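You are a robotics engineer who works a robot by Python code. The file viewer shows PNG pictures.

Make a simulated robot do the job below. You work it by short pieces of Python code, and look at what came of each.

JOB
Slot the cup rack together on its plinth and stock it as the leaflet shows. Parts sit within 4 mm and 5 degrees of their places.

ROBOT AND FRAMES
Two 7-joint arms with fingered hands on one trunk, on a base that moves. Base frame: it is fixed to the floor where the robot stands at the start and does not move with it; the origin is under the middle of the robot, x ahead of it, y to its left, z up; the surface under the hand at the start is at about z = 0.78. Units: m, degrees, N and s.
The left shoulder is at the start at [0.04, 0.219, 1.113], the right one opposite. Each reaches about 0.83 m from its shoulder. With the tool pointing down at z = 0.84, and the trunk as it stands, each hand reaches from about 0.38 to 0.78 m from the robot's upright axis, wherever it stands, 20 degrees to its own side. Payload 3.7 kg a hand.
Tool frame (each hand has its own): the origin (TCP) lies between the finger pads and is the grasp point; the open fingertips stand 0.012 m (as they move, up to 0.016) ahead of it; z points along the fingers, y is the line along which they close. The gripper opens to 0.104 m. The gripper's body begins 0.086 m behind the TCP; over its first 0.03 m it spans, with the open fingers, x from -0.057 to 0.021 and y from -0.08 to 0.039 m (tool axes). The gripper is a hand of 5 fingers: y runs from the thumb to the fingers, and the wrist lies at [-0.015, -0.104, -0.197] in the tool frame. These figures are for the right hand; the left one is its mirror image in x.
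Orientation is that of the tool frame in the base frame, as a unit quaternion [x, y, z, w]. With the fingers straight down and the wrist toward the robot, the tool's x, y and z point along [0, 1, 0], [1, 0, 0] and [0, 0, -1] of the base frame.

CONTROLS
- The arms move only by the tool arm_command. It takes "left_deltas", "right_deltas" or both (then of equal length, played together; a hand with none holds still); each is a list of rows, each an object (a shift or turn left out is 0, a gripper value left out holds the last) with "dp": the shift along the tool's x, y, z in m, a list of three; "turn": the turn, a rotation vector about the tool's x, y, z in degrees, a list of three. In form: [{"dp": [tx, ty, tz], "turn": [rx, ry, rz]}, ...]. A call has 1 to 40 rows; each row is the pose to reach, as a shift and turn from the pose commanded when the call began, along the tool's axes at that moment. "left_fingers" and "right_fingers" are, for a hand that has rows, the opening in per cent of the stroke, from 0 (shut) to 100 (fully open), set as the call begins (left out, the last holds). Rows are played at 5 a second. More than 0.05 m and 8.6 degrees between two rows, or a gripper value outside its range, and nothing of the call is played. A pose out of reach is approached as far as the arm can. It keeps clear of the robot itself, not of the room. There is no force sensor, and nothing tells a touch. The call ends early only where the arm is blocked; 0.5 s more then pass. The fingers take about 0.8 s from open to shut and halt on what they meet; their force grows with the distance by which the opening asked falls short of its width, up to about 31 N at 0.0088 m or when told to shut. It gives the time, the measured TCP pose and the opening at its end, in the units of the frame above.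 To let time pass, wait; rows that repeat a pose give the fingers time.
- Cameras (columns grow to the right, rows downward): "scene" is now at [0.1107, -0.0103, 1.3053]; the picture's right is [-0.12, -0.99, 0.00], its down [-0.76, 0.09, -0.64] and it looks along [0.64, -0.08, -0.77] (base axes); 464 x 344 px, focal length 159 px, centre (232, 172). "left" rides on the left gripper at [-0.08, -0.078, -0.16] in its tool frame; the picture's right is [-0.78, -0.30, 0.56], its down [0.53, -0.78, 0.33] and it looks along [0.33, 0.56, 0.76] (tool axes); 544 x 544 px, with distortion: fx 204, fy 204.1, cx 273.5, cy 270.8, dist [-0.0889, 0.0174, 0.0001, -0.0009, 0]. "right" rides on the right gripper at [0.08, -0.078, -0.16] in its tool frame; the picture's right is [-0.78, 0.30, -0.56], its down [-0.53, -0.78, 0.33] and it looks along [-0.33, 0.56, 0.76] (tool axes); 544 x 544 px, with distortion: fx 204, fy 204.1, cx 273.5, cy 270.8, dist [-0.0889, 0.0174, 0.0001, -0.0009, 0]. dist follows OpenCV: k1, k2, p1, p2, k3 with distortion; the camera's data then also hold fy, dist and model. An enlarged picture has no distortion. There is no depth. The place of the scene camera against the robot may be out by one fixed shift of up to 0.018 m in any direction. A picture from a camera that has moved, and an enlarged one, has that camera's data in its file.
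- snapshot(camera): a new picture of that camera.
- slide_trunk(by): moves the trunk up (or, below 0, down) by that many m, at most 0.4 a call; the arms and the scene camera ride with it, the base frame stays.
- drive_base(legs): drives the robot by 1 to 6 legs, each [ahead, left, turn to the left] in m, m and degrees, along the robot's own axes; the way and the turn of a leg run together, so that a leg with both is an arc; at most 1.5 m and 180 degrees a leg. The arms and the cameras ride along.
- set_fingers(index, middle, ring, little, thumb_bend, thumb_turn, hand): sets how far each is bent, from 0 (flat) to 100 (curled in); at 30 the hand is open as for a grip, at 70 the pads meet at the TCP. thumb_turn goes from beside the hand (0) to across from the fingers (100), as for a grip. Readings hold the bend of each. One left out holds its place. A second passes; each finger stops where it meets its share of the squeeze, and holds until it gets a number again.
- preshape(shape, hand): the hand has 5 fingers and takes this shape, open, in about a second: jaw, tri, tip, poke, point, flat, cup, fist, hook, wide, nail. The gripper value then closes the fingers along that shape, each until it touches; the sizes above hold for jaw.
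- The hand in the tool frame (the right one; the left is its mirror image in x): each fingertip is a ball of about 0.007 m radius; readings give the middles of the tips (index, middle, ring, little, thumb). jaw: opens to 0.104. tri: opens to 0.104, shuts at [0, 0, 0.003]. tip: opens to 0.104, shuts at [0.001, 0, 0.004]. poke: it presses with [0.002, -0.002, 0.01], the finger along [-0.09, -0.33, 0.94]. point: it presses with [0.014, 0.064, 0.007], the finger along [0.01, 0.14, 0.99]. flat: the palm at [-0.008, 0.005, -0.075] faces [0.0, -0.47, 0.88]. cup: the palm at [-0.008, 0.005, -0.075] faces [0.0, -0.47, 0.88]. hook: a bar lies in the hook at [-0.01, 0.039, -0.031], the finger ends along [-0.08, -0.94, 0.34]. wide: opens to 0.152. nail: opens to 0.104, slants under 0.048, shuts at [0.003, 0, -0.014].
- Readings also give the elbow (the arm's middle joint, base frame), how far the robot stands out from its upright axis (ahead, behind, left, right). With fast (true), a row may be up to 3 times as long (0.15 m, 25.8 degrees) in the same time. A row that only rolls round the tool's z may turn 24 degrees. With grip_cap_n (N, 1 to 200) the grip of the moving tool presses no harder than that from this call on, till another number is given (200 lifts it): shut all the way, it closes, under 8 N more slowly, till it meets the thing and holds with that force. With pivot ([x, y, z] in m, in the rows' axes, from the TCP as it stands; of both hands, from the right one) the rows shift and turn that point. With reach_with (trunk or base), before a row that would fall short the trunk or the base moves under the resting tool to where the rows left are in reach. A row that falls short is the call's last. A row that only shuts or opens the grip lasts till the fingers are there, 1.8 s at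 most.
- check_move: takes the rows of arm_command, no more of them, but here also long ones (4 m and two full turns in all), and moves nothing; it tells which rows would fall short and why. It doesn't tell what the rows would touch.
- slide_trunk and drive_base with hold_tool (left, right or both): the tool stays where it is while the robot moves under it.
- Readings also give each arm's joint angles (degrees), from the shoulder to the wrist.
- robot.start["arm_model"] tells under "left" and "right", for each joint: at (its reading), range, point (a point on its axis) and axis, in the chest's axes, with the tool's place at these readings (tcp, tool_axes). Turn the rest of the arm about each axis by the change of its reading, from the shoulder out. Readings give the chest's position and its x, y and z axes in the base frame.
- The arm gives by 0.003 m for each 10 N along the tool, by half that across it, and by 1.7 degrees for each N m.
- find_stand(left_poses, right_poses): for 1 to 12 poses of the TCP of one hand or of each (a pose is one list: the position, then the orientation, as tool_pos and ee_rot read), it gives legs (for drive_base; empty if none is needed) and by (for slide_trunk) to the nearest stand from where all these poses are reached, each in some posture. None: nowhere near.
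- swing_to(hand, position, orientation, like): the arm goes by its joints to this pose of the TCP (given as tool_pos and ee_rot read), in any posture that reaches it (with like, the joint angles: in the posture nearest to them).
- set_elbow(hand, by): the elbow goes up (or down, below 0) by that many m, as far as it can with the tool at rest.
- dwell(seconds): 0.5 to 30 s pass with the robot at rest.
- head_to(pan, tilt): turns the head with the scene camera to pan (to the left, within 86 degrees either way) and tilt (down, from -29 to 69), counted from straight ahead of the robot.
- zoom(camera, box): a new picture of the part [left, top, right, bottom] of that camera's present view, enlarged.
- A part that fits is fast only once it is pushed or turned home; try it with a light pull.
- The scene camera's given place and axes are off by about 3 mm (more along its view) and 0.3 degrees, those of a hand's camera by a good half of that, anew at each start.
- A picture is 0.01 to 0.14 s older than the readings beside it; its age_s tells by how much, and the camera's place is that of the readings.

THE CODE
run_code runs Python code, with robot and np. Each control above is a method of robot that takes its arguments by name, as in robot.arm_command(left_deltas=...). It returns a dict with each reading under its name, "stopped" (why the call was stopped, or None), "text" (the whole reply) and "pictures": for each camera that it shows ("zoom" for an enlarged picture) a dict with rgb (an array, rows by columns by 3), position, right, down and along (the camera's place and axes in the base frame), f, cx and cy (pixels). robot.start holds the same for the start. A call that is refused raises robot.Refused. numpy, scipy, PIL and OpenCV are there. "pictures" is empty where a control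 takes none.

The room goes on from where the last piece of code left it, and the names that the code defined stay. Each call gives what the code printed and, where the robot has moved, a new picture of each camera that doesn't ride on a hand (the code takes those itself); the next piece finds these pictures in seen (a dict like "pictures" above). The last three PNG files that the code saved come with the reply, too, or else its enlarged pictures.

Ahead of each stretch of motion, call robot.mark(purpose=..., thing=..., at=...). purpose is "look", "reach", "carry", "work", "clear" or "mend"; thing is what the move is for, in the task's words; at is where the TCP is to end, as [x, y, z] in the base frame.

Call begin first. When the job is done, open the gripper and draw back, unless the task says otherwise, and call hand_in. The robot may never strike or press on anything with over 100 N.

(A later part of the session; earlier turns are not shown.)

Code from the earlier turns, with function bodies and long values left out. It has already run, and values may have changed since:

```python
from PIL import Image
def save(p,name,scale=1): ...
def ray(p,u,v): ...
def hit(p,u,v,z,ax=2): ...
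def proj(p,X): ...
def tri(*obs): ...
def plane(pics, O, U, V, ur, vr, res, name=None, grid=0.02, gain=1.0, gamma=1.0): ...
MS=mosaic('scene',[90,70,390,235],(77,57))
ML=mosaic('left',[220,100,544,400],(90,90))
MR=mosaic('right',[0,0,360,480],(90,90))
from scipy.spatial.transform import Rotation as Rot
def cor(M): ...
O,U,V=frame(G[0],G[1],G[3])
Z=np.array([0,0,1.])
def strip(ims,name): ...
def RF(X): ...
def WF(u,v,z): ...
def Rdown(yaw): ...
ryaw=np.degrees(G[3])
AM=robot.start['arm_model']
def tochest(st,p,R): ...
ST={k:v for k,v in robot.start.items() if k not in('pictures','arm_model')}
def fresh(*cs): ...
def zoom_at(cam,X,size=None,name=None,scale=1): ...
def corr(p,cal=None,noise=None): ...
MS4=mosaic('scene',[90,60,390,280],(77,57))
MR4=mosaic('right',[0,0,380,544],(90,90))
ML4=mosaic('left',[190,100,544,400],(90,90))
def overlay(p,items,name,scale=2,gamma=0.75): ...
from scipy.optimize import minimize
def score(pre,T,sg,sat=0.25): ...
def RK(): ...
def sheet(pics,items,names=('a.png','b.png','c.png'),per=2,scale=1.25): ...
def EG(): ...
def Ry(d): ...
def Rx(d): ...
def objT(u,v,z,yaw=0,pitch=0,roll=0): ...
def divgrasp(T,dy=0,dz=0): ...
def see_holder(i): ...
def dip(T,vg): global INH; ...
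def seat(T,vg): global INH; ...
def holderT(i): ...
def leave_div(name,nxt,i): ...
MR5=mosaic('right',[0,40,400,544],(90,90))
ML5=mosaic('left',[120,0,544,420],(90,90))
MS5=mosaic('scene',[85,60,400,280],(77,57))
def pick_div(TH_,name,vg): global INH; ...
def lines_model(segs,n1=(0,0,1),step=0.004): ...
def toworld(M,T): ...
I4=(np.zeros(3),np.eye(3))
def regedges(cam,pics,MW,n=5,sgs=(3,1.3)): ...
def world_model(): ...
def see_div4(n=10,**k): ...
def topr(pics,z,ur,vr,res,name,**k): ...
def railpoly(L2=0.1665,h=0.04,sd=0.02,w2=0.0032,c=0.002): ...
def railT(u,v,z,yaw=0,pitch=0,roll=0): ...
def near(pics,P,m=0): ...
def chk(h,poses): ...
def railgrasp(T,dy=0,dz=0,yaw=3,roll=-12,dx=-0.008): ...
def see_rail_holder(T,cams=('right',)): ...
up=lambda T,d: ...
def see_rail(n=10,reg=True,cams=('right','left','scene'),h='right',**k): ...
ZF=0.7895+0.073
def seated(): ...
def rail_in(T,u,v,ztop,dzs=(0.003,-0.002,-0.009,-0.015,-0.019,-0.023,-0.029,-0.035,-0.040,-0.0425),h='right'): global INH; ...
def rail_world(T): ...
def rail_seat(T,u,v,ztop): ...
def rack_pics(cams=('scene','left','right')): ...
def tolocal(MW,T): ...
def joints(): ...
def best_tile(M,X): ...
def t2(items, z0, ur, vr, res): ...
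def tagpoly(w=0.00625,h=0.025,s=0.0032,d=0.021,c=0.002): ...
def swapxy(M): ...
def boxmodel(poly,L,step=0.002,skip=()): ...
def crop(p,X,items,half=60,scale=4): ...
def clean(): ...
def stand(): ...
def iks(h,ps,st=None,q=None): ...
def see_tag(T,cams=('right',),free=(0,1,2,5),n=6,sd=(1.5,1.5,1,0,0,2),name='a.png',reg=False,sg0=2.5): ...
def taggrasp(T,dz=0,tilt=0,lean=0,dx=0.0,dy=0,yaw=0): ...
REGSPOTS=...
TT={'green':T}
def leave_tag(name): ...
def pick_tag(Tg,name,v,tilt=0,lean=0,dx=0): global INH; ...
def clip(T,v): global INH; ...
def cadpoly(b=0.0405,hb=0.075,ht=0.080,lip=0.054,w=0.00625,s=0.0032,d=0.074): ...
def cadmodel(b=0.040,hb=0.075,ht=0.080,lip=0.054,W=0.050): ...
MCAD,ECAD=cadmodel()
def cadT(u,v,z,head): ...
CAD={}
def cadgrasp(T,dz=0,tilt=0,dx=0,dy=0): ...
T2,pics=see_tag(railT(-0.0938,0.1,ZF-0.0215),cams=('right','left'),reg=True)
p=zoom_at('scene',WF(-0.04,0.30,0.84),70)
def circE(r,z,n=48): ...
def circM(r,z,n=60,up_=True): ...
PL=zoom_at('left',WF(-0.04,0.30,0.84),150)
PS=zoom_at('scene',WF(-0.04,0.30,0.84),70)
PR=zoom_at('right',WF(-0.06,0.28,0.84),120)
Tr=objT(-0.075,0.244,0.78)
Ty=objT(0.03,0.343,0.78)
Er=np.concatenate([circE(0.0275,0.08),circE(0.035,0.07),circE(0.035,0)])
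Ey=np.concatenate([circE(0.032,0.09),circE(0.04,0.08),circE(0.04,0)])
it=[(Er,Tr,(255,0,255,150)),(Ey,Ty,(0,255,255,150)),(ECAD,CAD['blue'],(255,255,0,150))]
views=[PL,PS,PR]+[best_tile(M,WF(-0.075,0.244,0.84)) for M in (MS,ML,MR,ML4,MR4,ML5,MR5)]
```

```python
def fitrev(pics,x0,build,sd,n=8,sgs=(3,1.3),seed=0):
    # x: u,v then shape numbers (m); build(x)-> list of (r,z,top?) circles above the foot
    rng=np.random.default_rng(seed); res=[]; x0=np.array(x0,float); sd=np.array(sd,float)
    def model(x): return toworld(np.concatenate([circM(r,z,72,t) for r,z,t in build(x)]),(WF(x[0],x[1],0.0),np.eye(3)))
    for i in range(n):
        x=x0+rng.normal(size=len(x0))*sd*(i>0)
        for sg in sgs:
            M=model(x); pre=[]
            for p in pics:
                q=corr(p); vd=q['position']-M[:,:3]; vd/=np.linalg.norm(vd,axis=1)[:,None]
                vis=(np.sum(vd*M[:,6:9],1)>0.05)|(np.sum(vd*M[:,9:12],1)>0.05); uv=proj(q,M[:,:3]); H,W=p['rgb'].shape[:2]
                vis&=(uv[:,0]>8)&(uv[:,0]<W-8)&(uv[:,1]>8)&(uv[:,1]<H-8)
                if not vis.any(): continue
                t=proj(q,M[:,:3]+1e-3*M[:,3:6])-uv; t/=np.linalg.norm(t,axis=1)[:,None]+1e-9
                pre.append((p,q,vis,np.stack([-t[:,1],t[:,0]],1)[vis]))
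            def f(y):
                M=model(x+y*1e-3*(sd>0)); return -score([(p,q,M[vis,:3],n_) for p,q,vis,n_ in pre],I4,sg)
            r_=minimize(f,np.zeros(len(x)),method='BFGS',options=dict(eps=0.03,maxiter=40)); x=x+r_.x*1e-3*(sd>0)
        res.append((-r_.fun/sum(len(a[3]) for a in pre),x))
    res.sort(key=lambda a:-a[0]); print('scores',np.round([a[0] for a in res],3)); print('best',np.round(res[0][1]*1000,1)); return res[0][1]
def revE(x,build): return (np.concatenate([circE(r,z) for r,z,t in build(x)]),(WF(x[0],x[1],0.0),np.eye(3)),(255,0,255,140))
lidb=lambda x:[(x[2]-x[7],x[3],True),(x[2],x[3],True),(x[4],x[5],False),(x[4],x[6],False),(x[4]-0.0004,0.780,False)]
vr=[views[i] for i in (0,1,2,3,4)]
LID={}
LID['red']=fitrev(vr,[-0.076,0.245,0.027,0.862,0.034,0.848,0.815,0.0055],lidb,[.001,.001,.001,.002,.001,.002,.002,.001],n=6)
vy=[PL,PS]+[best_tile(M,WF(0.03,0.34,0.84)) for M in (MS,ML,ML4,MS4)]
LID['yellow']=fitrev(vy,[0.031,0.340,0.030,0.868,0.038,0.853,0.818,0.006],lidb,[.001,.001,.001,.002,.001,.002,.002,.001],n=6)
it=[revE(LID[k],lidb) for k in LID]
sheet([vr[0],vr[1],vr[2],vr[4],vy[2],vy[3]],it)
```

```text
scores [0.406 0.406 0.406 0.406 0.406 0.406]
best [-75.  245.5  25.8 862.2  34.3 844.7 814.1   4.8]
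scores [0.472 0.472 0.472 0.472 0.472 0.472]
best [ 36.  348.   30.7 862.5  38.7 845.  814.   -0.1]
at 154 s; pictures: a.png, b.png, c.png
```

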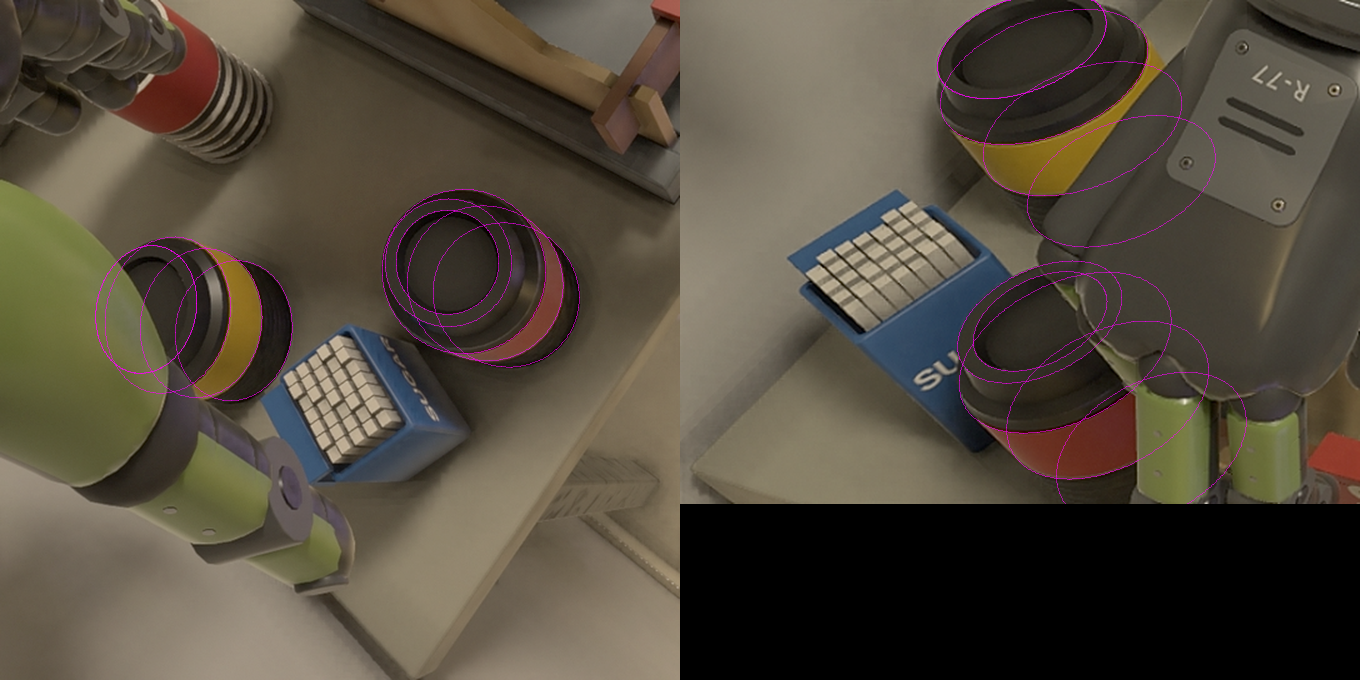

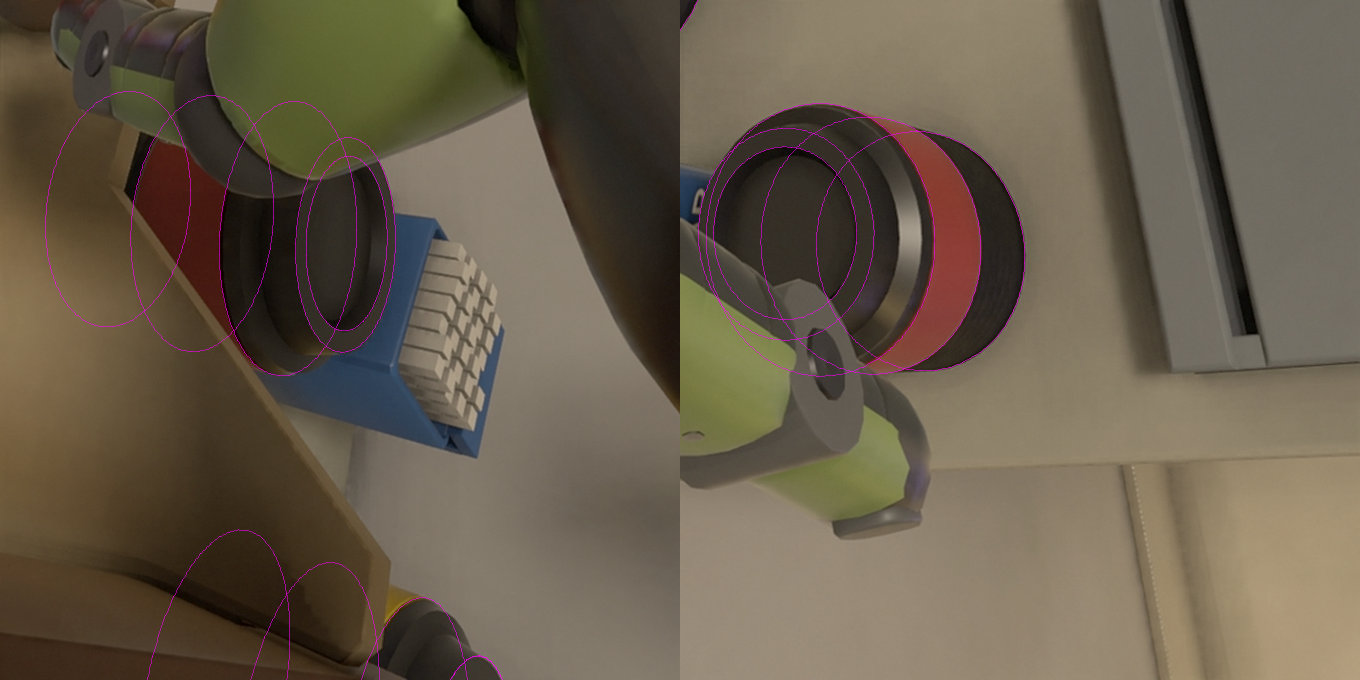

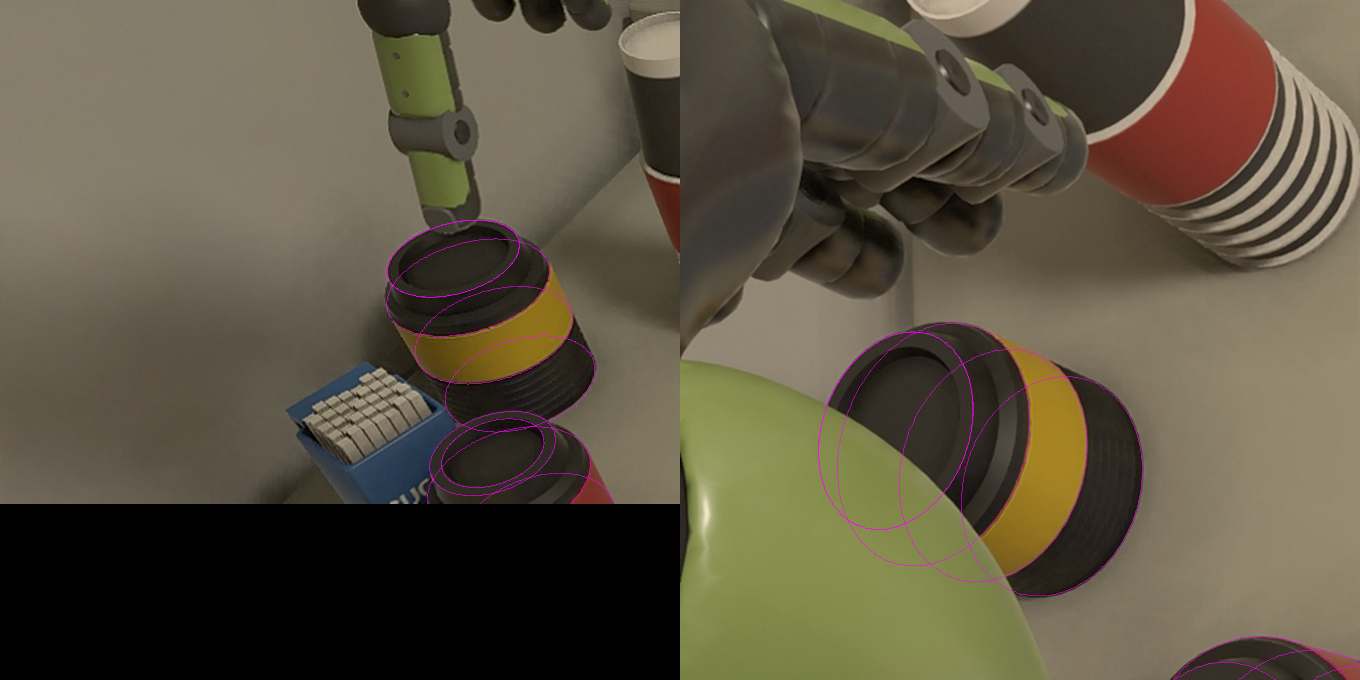

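```python
XS=WF(0.35,0.30,0.94)
def vis_views(X,Ms):
    out=[]
    for M in Ms:
        try: p=best_tile(M,X)
        except Exception: continue
        u,v=proj(corr(p),X); H,W=p['rgb'].shape[:2]
        if 10<u<W-10 and 10<v<H-10: out.append(p)
    return out
ALLM=[MS,ML,MR,MS4,ML4,MR4,MS5,ML5,MR5]
vs=vis_views(XS,ALLM)+[p for p in (zoom_at('scene',XS,60),zoom_at('left',XS,90),zoom_at('right',XS,90)) if p]
print([(p['cam'],np.round(RF(corr(p)['position']),2)) for p in vs])
strip([overlay(p,[],None,1.0*544/p['rgb'].shape[1]) for p in vs[:3]],'a.png')
if vs[3:6]: strip([overlay(p,[],None,1.0*544/p['rgb'].shape[1]) for p in vs[3:6]],'b.png')
if vs[6:9]: strip([overlay(p,[],None,1.0*544/p['rgb'].shape[1]) for p in vs[6:9]],'c.png')
```

```text
[('S', array([-0.4, -0.2,  1.3])), ('L', array([-0.11,  0.06,  1.2 ])), ('R', array([-0.08, -0.17,  1.25])), ('S', array([-0.27, -0.19,  1.3 ])), ('L', array([-0.12,  0.06,  1.21])), ('R', array([ 0.05, -0.17,  1.25])), ('S', array([-0.27, -0.19,  1.29])), ('L', array([-0.21,  0.23,  1.21])), ('R', array([ 0.09, -0.47,  1.11])), ('S', array([-0.27, -0.19,  1.29])), ('L', array([-0.21,  0.23,  1.21]))]
at 154 s; pictures: a.png, b.png, c.png
```

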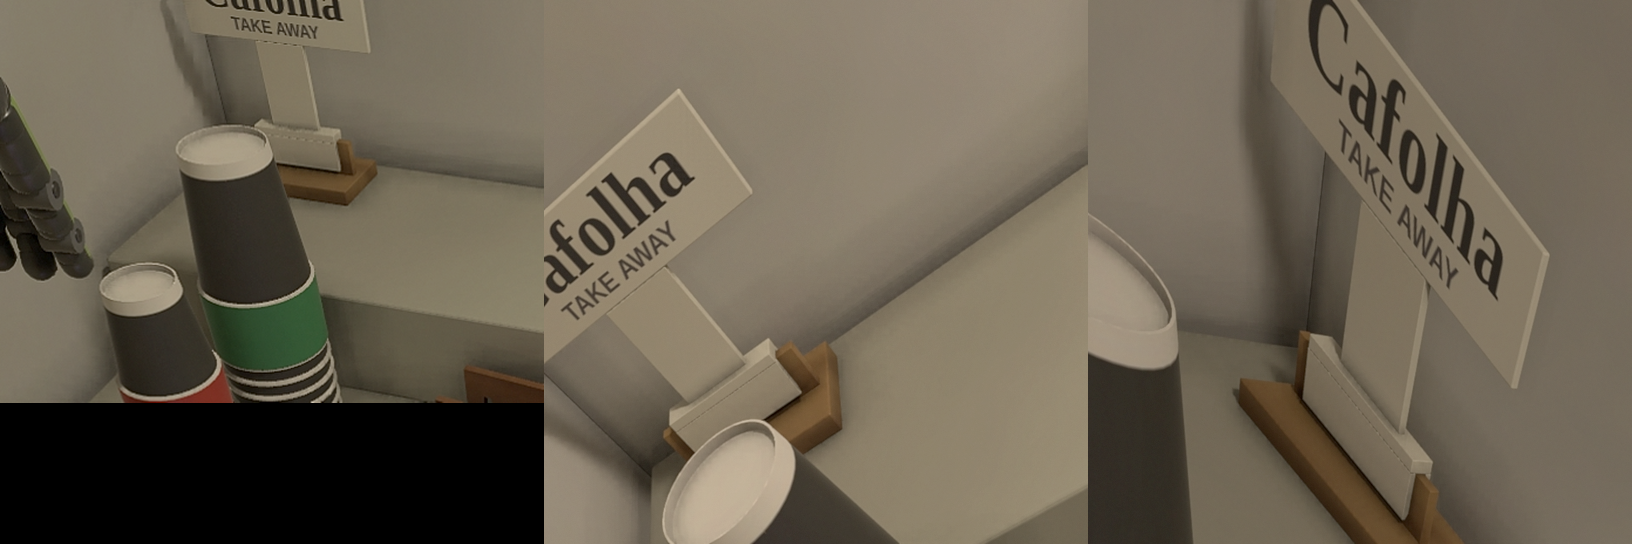

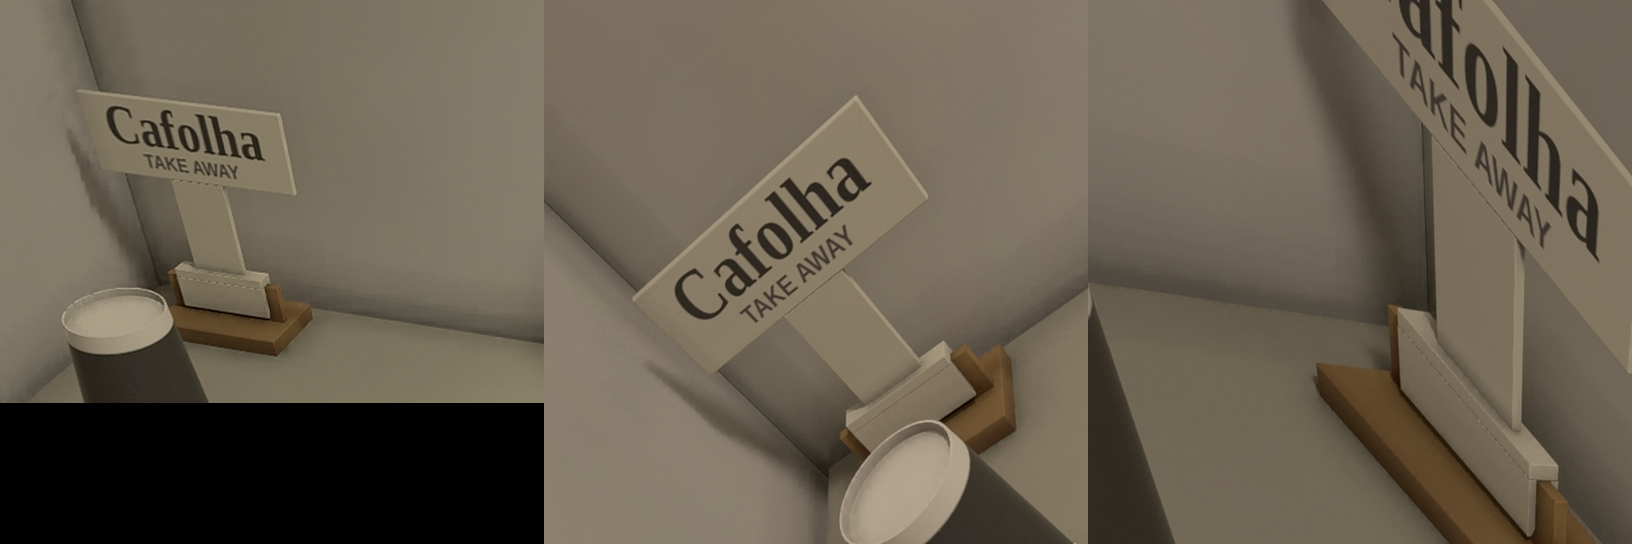

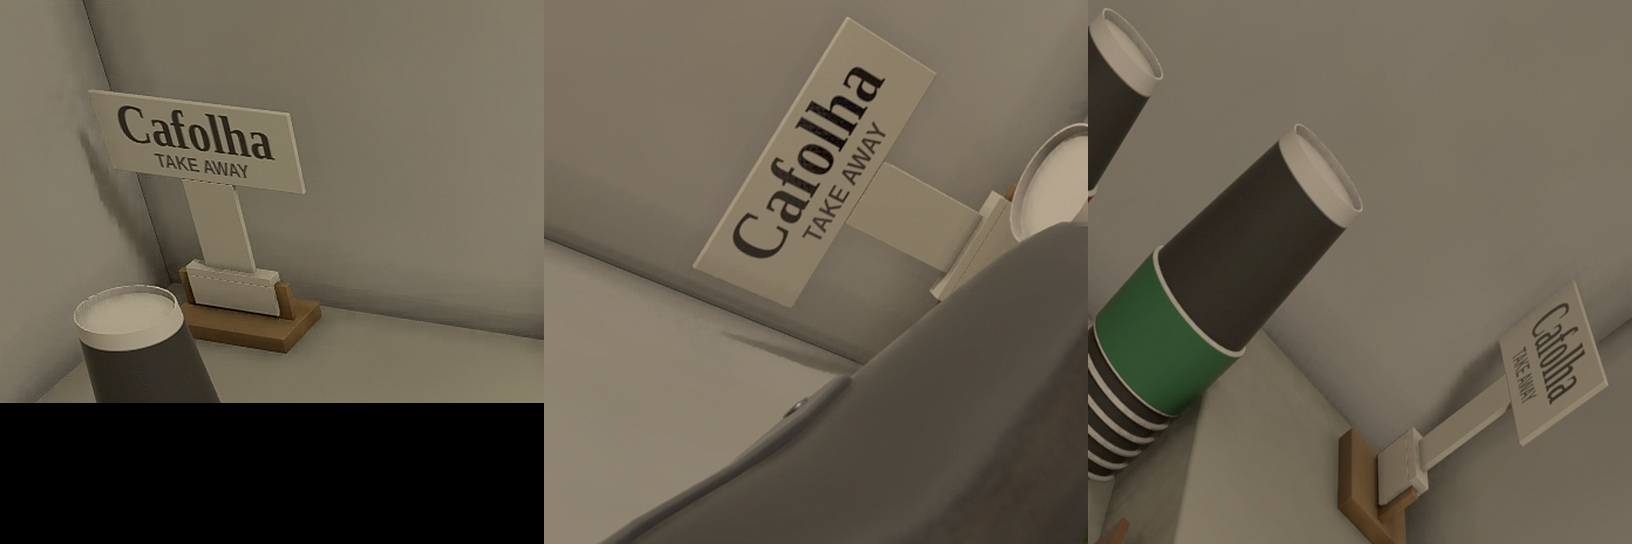

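```python
def T3(*obs):
    ob=[]
    for i,u,v in obs:
        p=vs[i]; s=p['rgb'].shape[1]/544; ob.append((corr(p),u*s,v*s))
    X,e=tri(*ob); print(np.round(RF(X)*1000,1),e); return X
tl=T3((3,78,90),(4,89,297),(7,149,265),(8,487,283))
tr=T3((3,280,113),(4,312,96),(7,303,17),(8,519,384),(2,460,253))
br=T3((3,295,194),(4,383,197),(7,392,73),(8,434,444),(2,428,387))
bl=T3((4,167,375),(7,249,307),(8,411,344),(2,184,79))
print('foot')
fr=T3((2,325,464),(4,406,351),(5,445,467)); bk=T3((2,343,463),(4,400,341),(5,469,464)); lb=T3((2,318,518),(4,431,394),(5,442,535)); fl=T3((2,221,336),(4,303,420),(5,310,309))
print(np.linalg.norm(tl-tr),np.linalg.norm(bl-br),np.linalg.norm(fr-fl))
```

```text
[ 438.   389.1 1016.6] [0.0007, 0.0009, 0.001, 0.001]
[ 438.2  240.5 1016.6] [0.0008, 0.0006, 0.0007, 0.0009, 0.0005]
[437.7 240.5 967.5] [0.0004, 0.0009, 0.0011, 0.0004, 0.0004]
[438.  389.9 965.9] [0.0011, 0.0016, 0.0017, 0.0017]
foot
[427.7 275.7 906.7] [0.0015, 0.0006, 0.0009]
[443.6 280.9 904.3] [0.0009, 0.0005, 0.0003]
[433.7 281.6 876.4] [0.0007, 0.0003, 0.0007]
[427.8 345.9 907.2] [0.0019, 0.0019, 0.0008]
0.14860014074914898 0.14938695899763987 0.07020609397986081
at 154 s; pictures: none, as the robot has not moved
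```

```python
print('stand corners')
a=T3((3,276,343),(4,1010-544,417),(6,286,340)); b=T3((3,313,305),(4,1003-544,346),(6,320,301))
a2=T3((3,278,356),(4,1016-544,430),(6,287,353))
def H3(i,u,v,z):
    p=vs[i]; s=p['rgb'].shape[1]/544; return RF(hit(corr(p),u*s,v*s,z))
for z in (0.855,0.86,0.865):
    print(z,'wall foot',np.round(H3(3,543,345,z),3),np.round(H3(3,330,311,z),3),np.round(H3(1,543,168,z),3),np.round(H3(1,300,336,z),3),np.round(H3(5,0,284,z),3),np.round(H3(5,295,326,z),3),'corner',np.round(H3(4,828-544,474,z),3))
XS=WF(0.438,0.315,0.95)
p=zoom_at('scene',XS,60); save(p,'a.png',2)
topr(MS5+ML4+MR4,0.86,(0.2,0.56),(0.1,0.46),0.0005,'b.png')
print(ST['stands out'])
```

```text
stand corners
[408.5 264.2 871.4] [0.0008, 0.0014, 0.0006]
[470.8 266.4 870.2] [0.001, 0.0014, 0.0013]
[412.1 267.8 859.4] [0.0004, 0.0003, 0.0003]
0.855 wall foot [0.492 0.087 0.855] [0.493 0.265 0.855] [0.489 0.115 0.855] [0.49  0.264 0.855] [0.36  0.414 0.855] [0.471 0.414 0.855] corner [0.489 0.414 0.855]
0.86 wall foot [0.483 0.084 0.86 ] [0.484 0.26  0.86 ] [0.481 0.114 0.86 ] [0.482 0.261 0.86 ] [0.356 0.406 0.86 ] [0.466 0.406 0.86 ] corner [0.48  0.409 0.86 ]
0.865 wall foot [0.475 0.081 0.865] [0.476 0.255 0.865] [0.472 0.113 0.865] [0.473 0.258 0.865] [0.352 0.399 0.865] [0.46  0.399 0.865] corner [0.471 0.404 0.865]
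[0.517, 0.375, 0.597, 0.282]
at 154 s; pictures: a.png, b.png
```

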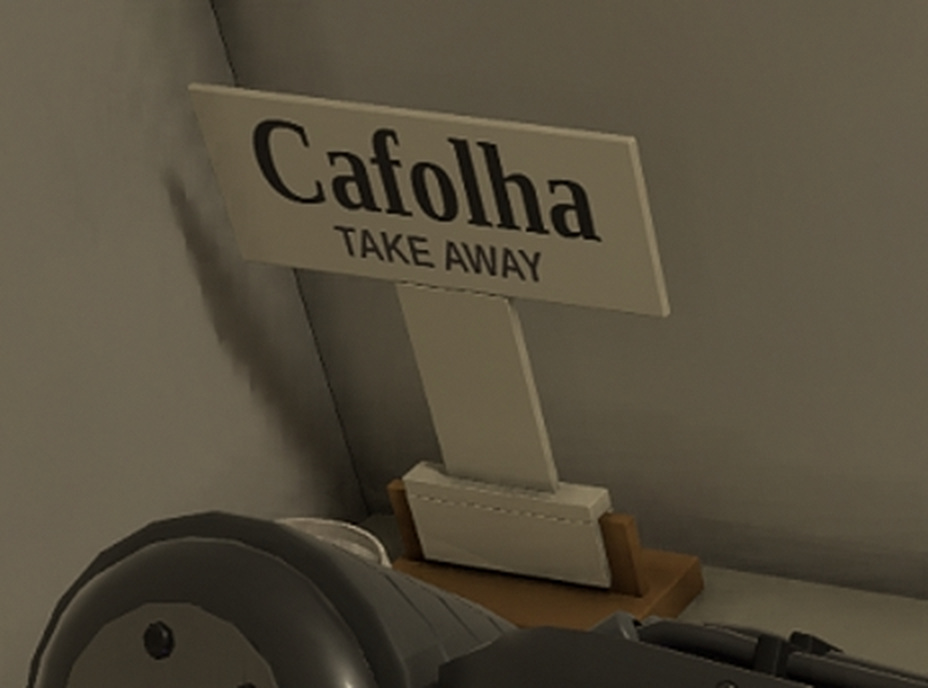

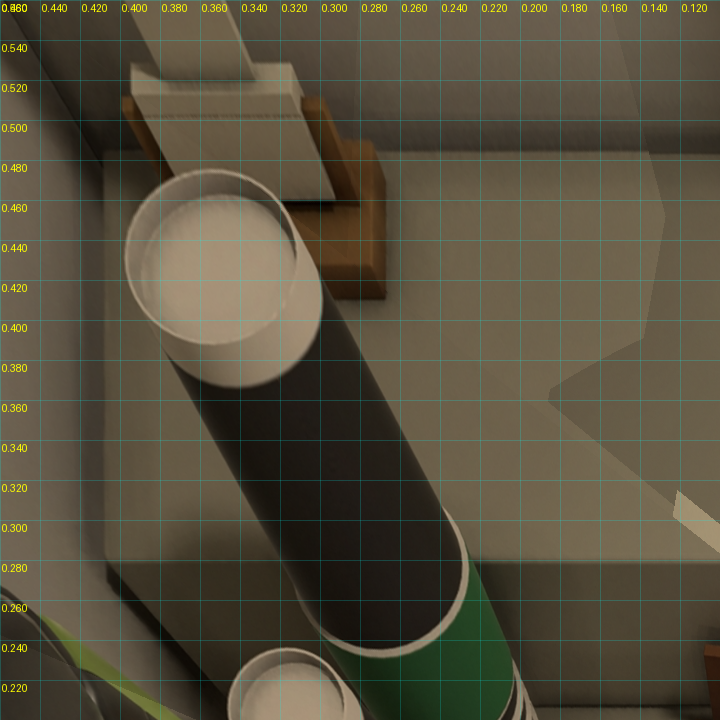

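```python
def vline(*obs):
    A=[];b=[]
    for i,u,v in obs:
        p=vs[i]; s=p['rgb'].shape[1]/544; o,d=ray(corr(p),u*s,v*s); n=np.array([-d[1],d[0]]); n/=np.linalg.norm(n); A.append(n); b.append(n@o[:2])
    x=np.linalg.lstsq(np.array(A),np.array(b),rcond=None)[0]; print(np.round(RF(np.array([*x,0.9])),4),np.round(np.array(A)@x-b,4))
vline((3,71,0),(3,152,255),(4,0,207),(4,255,450),(5,334,125),(5,342,305),(7,0,239),(7,300,357),(2,237,165),(2,230,325))
for nm,X in (('red',WF(0.13,0.254,0.9)),('green',WF(0.24,0.267,0.92)),('yellow',WF(0.136,-0.53,0.9))):
    v=vis_views(X,ALLM); print(nm,[(p['cam'],np.round(RF(corr(p)['position']),2).tolist()) for p in v])
def wide(M,X,half=0.13,res=0.0005,el=None):
    # side picture of a vertical plane through X, square to the view
    q=corr(M[0]); d=X-q['position']; d[2]=0; d/=np.linalg.norm(d); r=np.array([d[1],-d[0],0]); X0=X.copy(); X0[2]=0
    img,_,_=plane(cor(M),X0,r,Z,(-0.07,0.07),(1.04,0.74),res,'t.png'); return Image.open('t.png').copy()
strip([wide(M,WF(0.13,0.254,0.9)) for M in (MS,ML,MS4,ML4,MR4,MR5)],'a.png')
strip([wide(M,WF(0.24,0.267,0.9)) for M in (MS,ML,MS4,ML4,MR4,MR5)],'b.png')
strip([wide(M,WF(0.136,-0.53,0.9)) for M in (MS,MR,MS4,MR4,MS5,ML5)],'c.png')
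```

```text
[0.4986 0.4209 0.9   ] [-0.0008  0.0006 -0.0028 -0.001  -0.0008 -0.0001  0.0007  0.0011 -0.0006
  0.0039]
red [('S', [-0.4, -0.2, 1.3]), ('L', [-0.11, 0.06, 1.2]), ('R', [-0.08, -0.17, 1.25]), ('S', [-0.27, -0.19, 1.3]), ('L', [-0.12, 0.06, 1.21]), ('S', [-0.27, -0.19, 1.29]), ('L', [-0.21, 0.23, 1.21]), ('R', [0.09, -0.47, 1.11])]
green [('S', [-0.4, -0.2, 1.3]), ('L', [-0.11, 0.06, 1.2]), ('R', [-0.08, -0.17, 1.25]), ('S', [-0.27, -0.19, 1.3]), ('L', [-0.12, 0.06, 1.21]), ('R', [0.05, -0.17, 1.25]), ('S', [-0.27, -0.19, 1.29]), ('L', [-0.21, 0.23, 1.21]), ('R', [0.09, -0.47, 1.11])]
yellow [('S', [-0.4, -0.2, 1.3]), ('R', [-0.08, -0.17, 1.25]), ('S', [-0.27, -0.19, 1.3]), ('R', [0.05, -0.17, 1.25]), ('S', [-0.27, -0.19, 1.29]), ('R', [0.09, -0.47, 1.11])]
at 154 s; pictures: b.png, t.png, c.png
```

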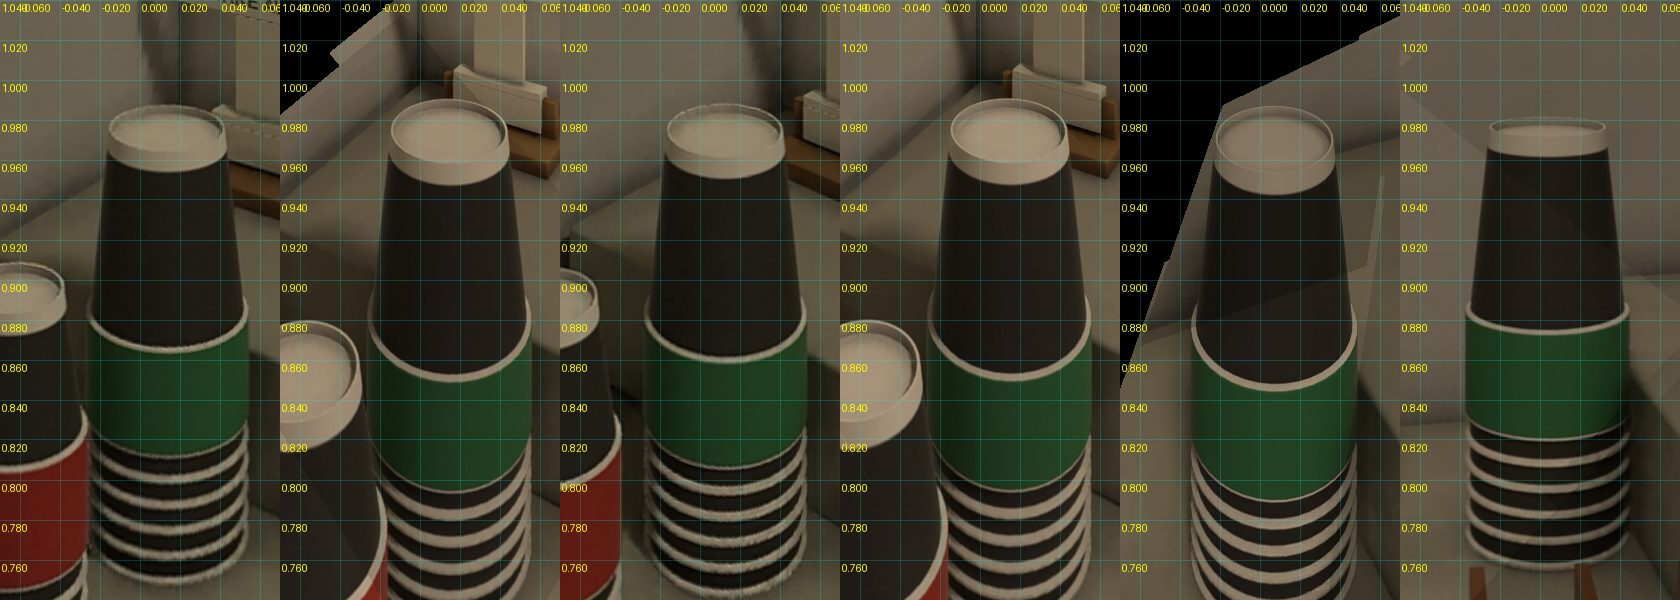

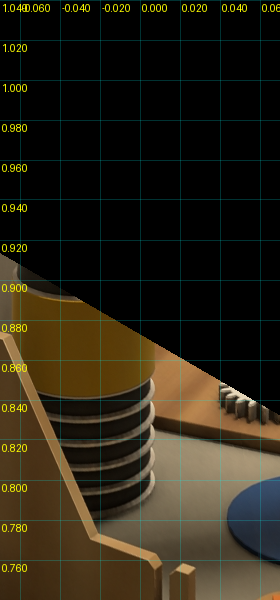

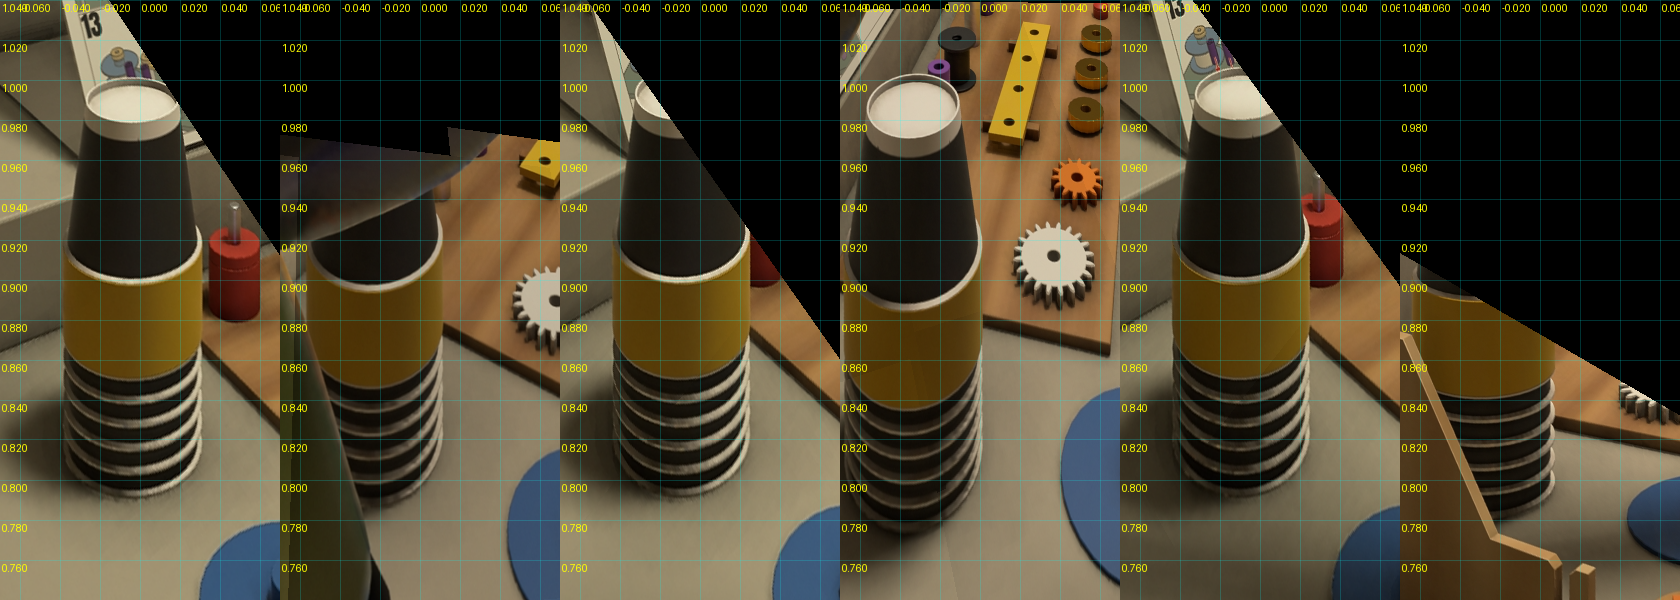

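```python
cupb=lambda x:[(x[2],x[3],True),(x[2]+0.0009,x[3]-0.0105,False),(x[4],x[5],False),(x[4],x[6],False),(x[4]-0.0008,0.7805,False)]
CUP={}
def tiles(X,Ms,zs=(0.8,0.88,0.96)):
    out=[]
    for z in zs:
        for p in vis_views(np.array([X[0],X[1],z]),Ms):
            if not any(p is q for q in out): out.append(p)
    return out
# yellow: first find the centre by crossing the side views
def side(M,X,off):
    q=corr(M[0]); d=X-q['position']; d[2]=0; d/=np.linalg.norm(d); r=np.array([d[1],-d[0],0]); n=X+r*off-q['position']; n=np.array([n[1],-n[0]]); n/=np.linalg.norm(n); return n,n@q['position'][:2]
X=WF(0.136,-0.53,0.9); L_=[side(MS,X,-0.0035),side(MR,X,-0.023),side(MS4,X,-0.009),side(MR4,X,-0.033),side(MS5,X,-0.009)]
xy=np.linalg.lstsq(np.array([a for a,b in L_]),np.array([b for a,b in L_]),rcond=None)[0]; cy=RF(np.array([*xy,0.9])); print(cy)
X=WF(0.24,0.267,0.9); L_=[side(MS,X,0.014),side(ML,X,0.015),side(MS4,X,0.013),side(ML4,X,0.015),side(MR4,X,0.007),side(MR5,X,0.004)]
xy=np.linalg.lstsq(np.array([a for a,b in L_]),np.array([b for a,b in L_]),rcond=None)[0]; cg=RF(np.array([*xy,0.9])); print(cg)
sdc=[.002,.002,.001,.003,.001,.003,.003]
CUP['green']=fitrev(tiles(WF(*cg),ALLM),[cg[0],cg[1],0.028,0.98,0.040,0.888,0.835],cupb,sdc,n=5)
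CUP['yellow']=fitrev(tiles(WF(*cy),ALLM),[cy[0],cy[1],0.026,0.968,0.037,0.888,0.835],cupb,sdc,n=5)
CUP['red']=fitrev(tiles(WF(0.13,0.254,0.9),ALLM),[0.125,0.254,0.023,0.955,0.033,0.888,0.835],cupb,[.004,.004,.001,.004,.001,.003,.003],n=8,sgs=(5,2.5,1.3))
for nm,f in (('green','a.png'),('yellow','b.png'),('red','c.png')):
    x=CUP[nm]; v=vis_views(WF(x[0],x[1],0.9),ALLM); strip([overlay(p,[revE(x,cupb)],None,544/p['rgb'].shape[1]) for p in v[-3:]],f)
```

```text
[ 0.1786 -0.5524  0.9   ]
[0.2403 0.2501 0.9   ]
scores [0.545 0.528 0.518 0.518 0.517]
best [240.8 251.1  28.1 980.   37.  890.7 830.6]
scores [0.558 0.544 0.543 0.543 0.534]
best [ 178.2 -551.4   24.6  967.6   34.5  892.3  831.5]
scores [0.515 0.514 0.514 0.514 0.492 0.487 0.437 0.437]
best [121.3 248.4  21.5 951.3  29.  891.  830.7]
at 154 s; pictures: a.png, b.png, c.png
```

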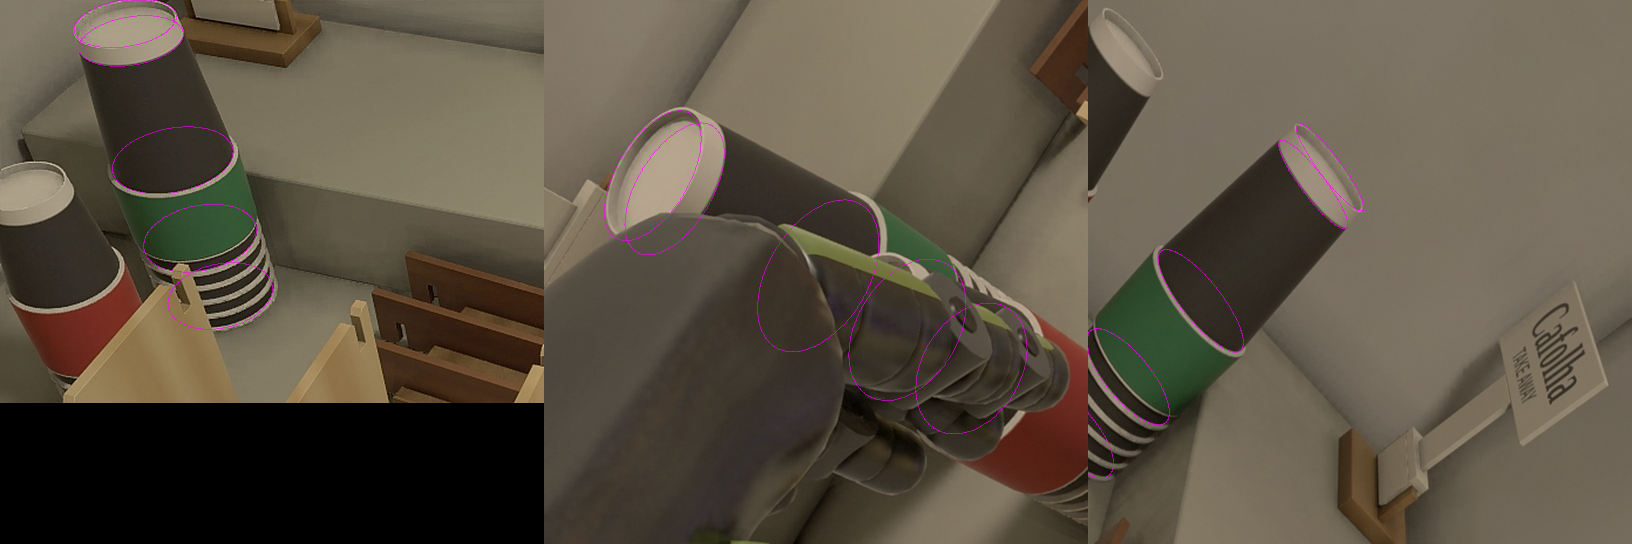

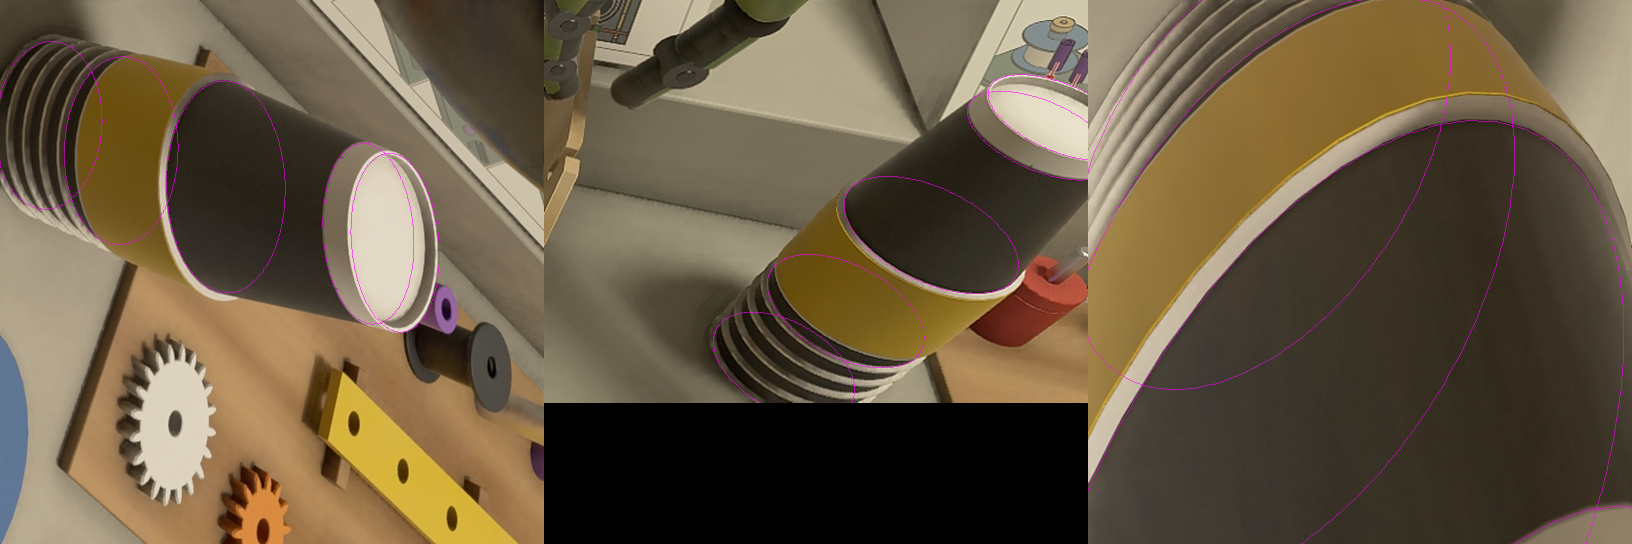

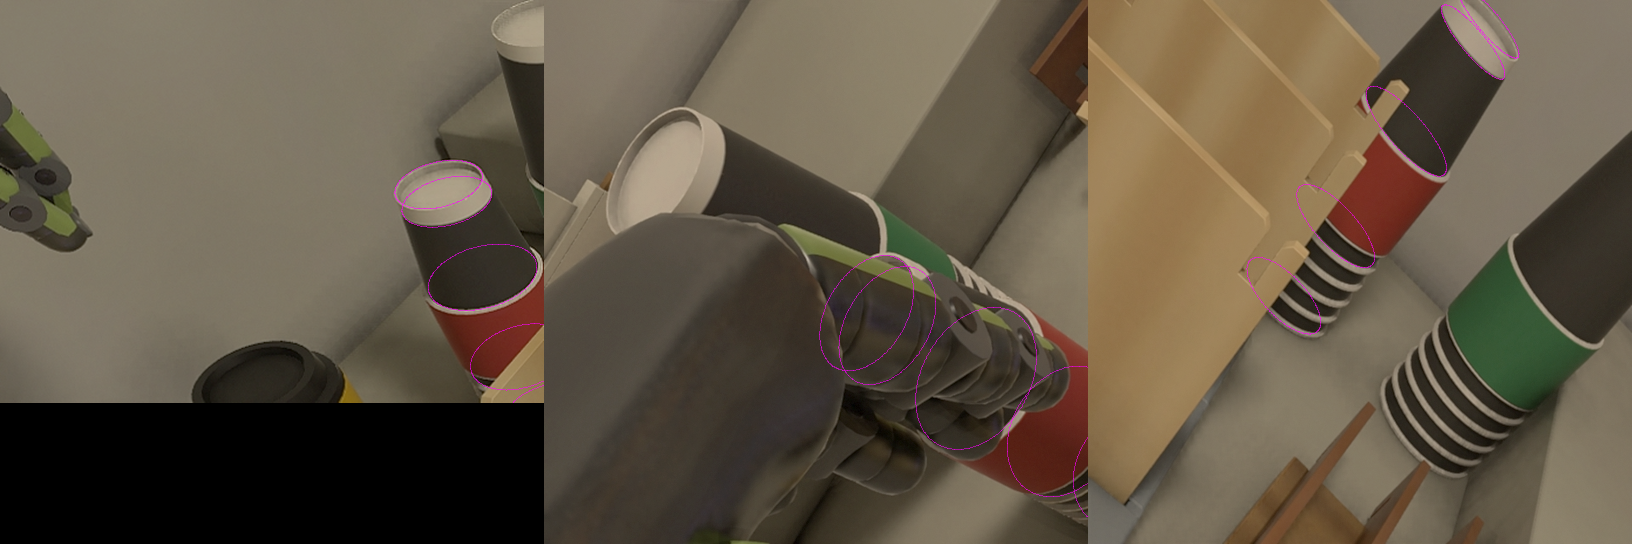

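```python
import time
FM={}
for h in('left','right'):
    m=AM[h]; A=np.array(m['axis']); A/=np.linalg.norm(A,axis=1)[:,None]
    K=np.array([[[0,-a[2],a[1]],[a[2],0,-a[0]],[-a[1],a[0],0]] for a in A]); FM[h]=(A,np.array(m['point']),K,K@K,np.array(m['at']),np.array(m['tcp']),np.array(m['tool_axes']).T,np.array(m['range']))
def fkb(h,Q):
    A,Pt,K,K2,at,tc,ta,rg=FM[h]; n=len(Q); th=np.radians(Q-at); R=np.tile(np.eye(3),(n,1,1)); t=np.zeros((n,3)); pts=np.zeros((n,7,3)); axs=np.zeros((n,7,3))
    for i in range(7):
        pts[:,i]=R@Pt[i]+t; axs[:,i]=R@A[i]
        Ri=np.eye(3)+np.sin(th[:,i])[:,None,None]*K[i]+(1-np.cos(th[:,i]))[:,None,None]*K2[i]
        t=np.einsum('nij,nj->ni',R,Pt[i]-Ri@Pt[i])+t; R=R@Ri
    return R@tc+t,R@ta,pts,axs
def ikb(h,P,Rm,Q,it=40):
    rg=FM[h][7]; Q=Q.copy()
    for _ in range(it):
        p,R,pts,axs=fkb(h,Q); e=np.concatenate([P-p,0.25*Rot.from_matrix(Rm@R.transpose(0,2,1)).as_rotvec()],1)
        J=np.concatenate([np.cross(axs,p[:,None]-pts),0.25*axs],2).transpose(0,2,1)
        for k in range(2):
            dq=np.einsum('nji,nj->ni',J,np.linalg.solve(J@J.transpose(0,2,1)+1e-4*np.eye(6),e[...,None])[...,0]); dq*=np.minimum(1,0.3/(np.abs(dq).max(1)+1e-9))[:,None]
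            Qn=Q+np.degrees(dq); bad=((Qn<rg[:,0]+3)&(dq<0))|((Qn>rg[:,1]-3)&(dq>0)); J=J*(~bad)[:,None,:]
        Q=np.clip(Qn,rg[:,0]+3,rg[:,1]-3)
    return Q,np.linalg.norm(e,axis=1),pts
def rstand(u,v,hd,z): p=WF(u,v,0); return (p[0],p[1],ryaw+hd,z)
SEED={'left':np.array([[79,47,-50,102,60,-97,42],[40,20,-10,100,60,-60,0],[90,10,20,60,-60,-70,90],[60,80,-30,100,107,-87,-23],[90,30,-90,80,100,-90,60],[60,0,40,90,0,-60,0]],float)}
SEED['right']=SEED['left']*[1,1,1,1,1,1,1]
print(AM['right']['at'],AM['right']['axis'])
print(ST['right_joint angles'],RF(np.array(ST['chest position'])))
```

```text
[112.22, 42.41, -85.22, 106.51, 78.09, -88.05, 63.89] [[0.0, -1.0, -0.0003], [0.3802, 0.0003, -0.9249], [0.6828, -0.6746, 0.2805], [-0.4309, -0.0618, 0.9003], [0.3715, 0.897, 0.2394], [0.7158, -0.441, 0.5415], [0.6036, 0.0008, -0.7973]]
[83.3, -15.8, -84.2, 55.3, 119.7, -78.9, -99.9] [-0.3775 -0.2239  1.1105]
at 154 s; pictures: none, as the robot has not moved
```

```python
def Rr(head,tilt=0,lean=0):
    # tool y at this rack heading; tilt>0 lifts the fingers' side (z swings toward y); lean turns about y
    return Rdown(ryaw+head)@Rx(-tilt)@Ry(lean)
def sols(h,st,T,n=40,seed=0,q0=None):
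    rng=np.random.default_rng(seed); Q=np.array([70,35,-40,90,70,-80,20.])+rng.normal(size=(n,7))*[30,30,45,25,50,20,50] if q0 is None else np.array(q0)+rng.normal(size=(n,7))*15
    rg=FM[h][7]; Q=np.clip(Q,rg[:,0]+5,rg[:,1]-5)
    pc,Rr_,Rc=tochest(st,*T); Q,e,pts=ikb(h,pc,Rr_,Q,it=30); W_=pts@Rc.T+np.array([st[0],st[1],st[3]])
    ok=e<5e-4; el=np.stack([(W_[:,3]-O)@U,(W_[:,3]-O)@V,W_[:,3,2]],1)
    mg=np.minimum(Q-rg[:,0],rg[:,1]-Q).min(1)
    return Q[ok],el[ok],mg[ok],e.min()
def bestq(h,st,T,vmax=0.32,zmin=0.97,**k):
    Q,el,mg,e=sols(h,st,T,**k); ok=(el[:,1]<vmax)&(el[:,2]>zmin)&(Q[:,5]<0)
    if not ok.any(): return None,None,-e*1000
    i=np.argmax(np.where(ok,mg,-99)); return Q[i],el[i],mg[i]
print(Rr(0,20,0)[:,2]@RK(),Rr(0,0,20)[:,2]@RK())
t0=time.time()
for (u,v,hd,z) in [(-0.30,-0.10,0,1.15),(-0.27,-0.10,0,1.15),(-0.27,-0.10,0,1.21),(-0.27,-0.05,0,1.15),(-0.28,-0.10,-10,1.15),(-0.28,-0.2,0,1.15),(-0.28,-0.1,16,1.15)]:
    st=rstand(u,v,hd,z); out=[]
    for tilt in (0,8):
        for lean in (0,20,40):
            q,el,mg=bestq('left',st,(WF(0.439,0.315,1.0),Rr(0,tilt,lean)),n=24); out.append('%5.0f'%mg)
    print((u,v,hd,z),*out)
print(time.time()-t0)
```

```text
[ 0.342  -0.0001 -0.9397] [ 0.0001  0.342  -0.9397]
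(-0.3, -0.1, 0, 1.15)   -18    -3    25    15    36    42
(-0.27, -0.1, 0, 1.15)    20    39    47    42    53    50
(-0.27, -0.1, 0, 1.21)    22    39    45    42    52    55
(-0.27, -0.05, 0, 1.15)    35    45    47    45    43    43
(-0.28, -0.1, -10, 1.15)    39    52    48    50    49    49
(-0.28, -0.2, 0, 1.15)   -35   -13    23   -17    25    40
(-0.28, -0.1, 16, 1.15)   -48   -35   -26   -29   -15    -9
1.9241037368774414
at 154 s; pictures: none, as the robot has not moved
```

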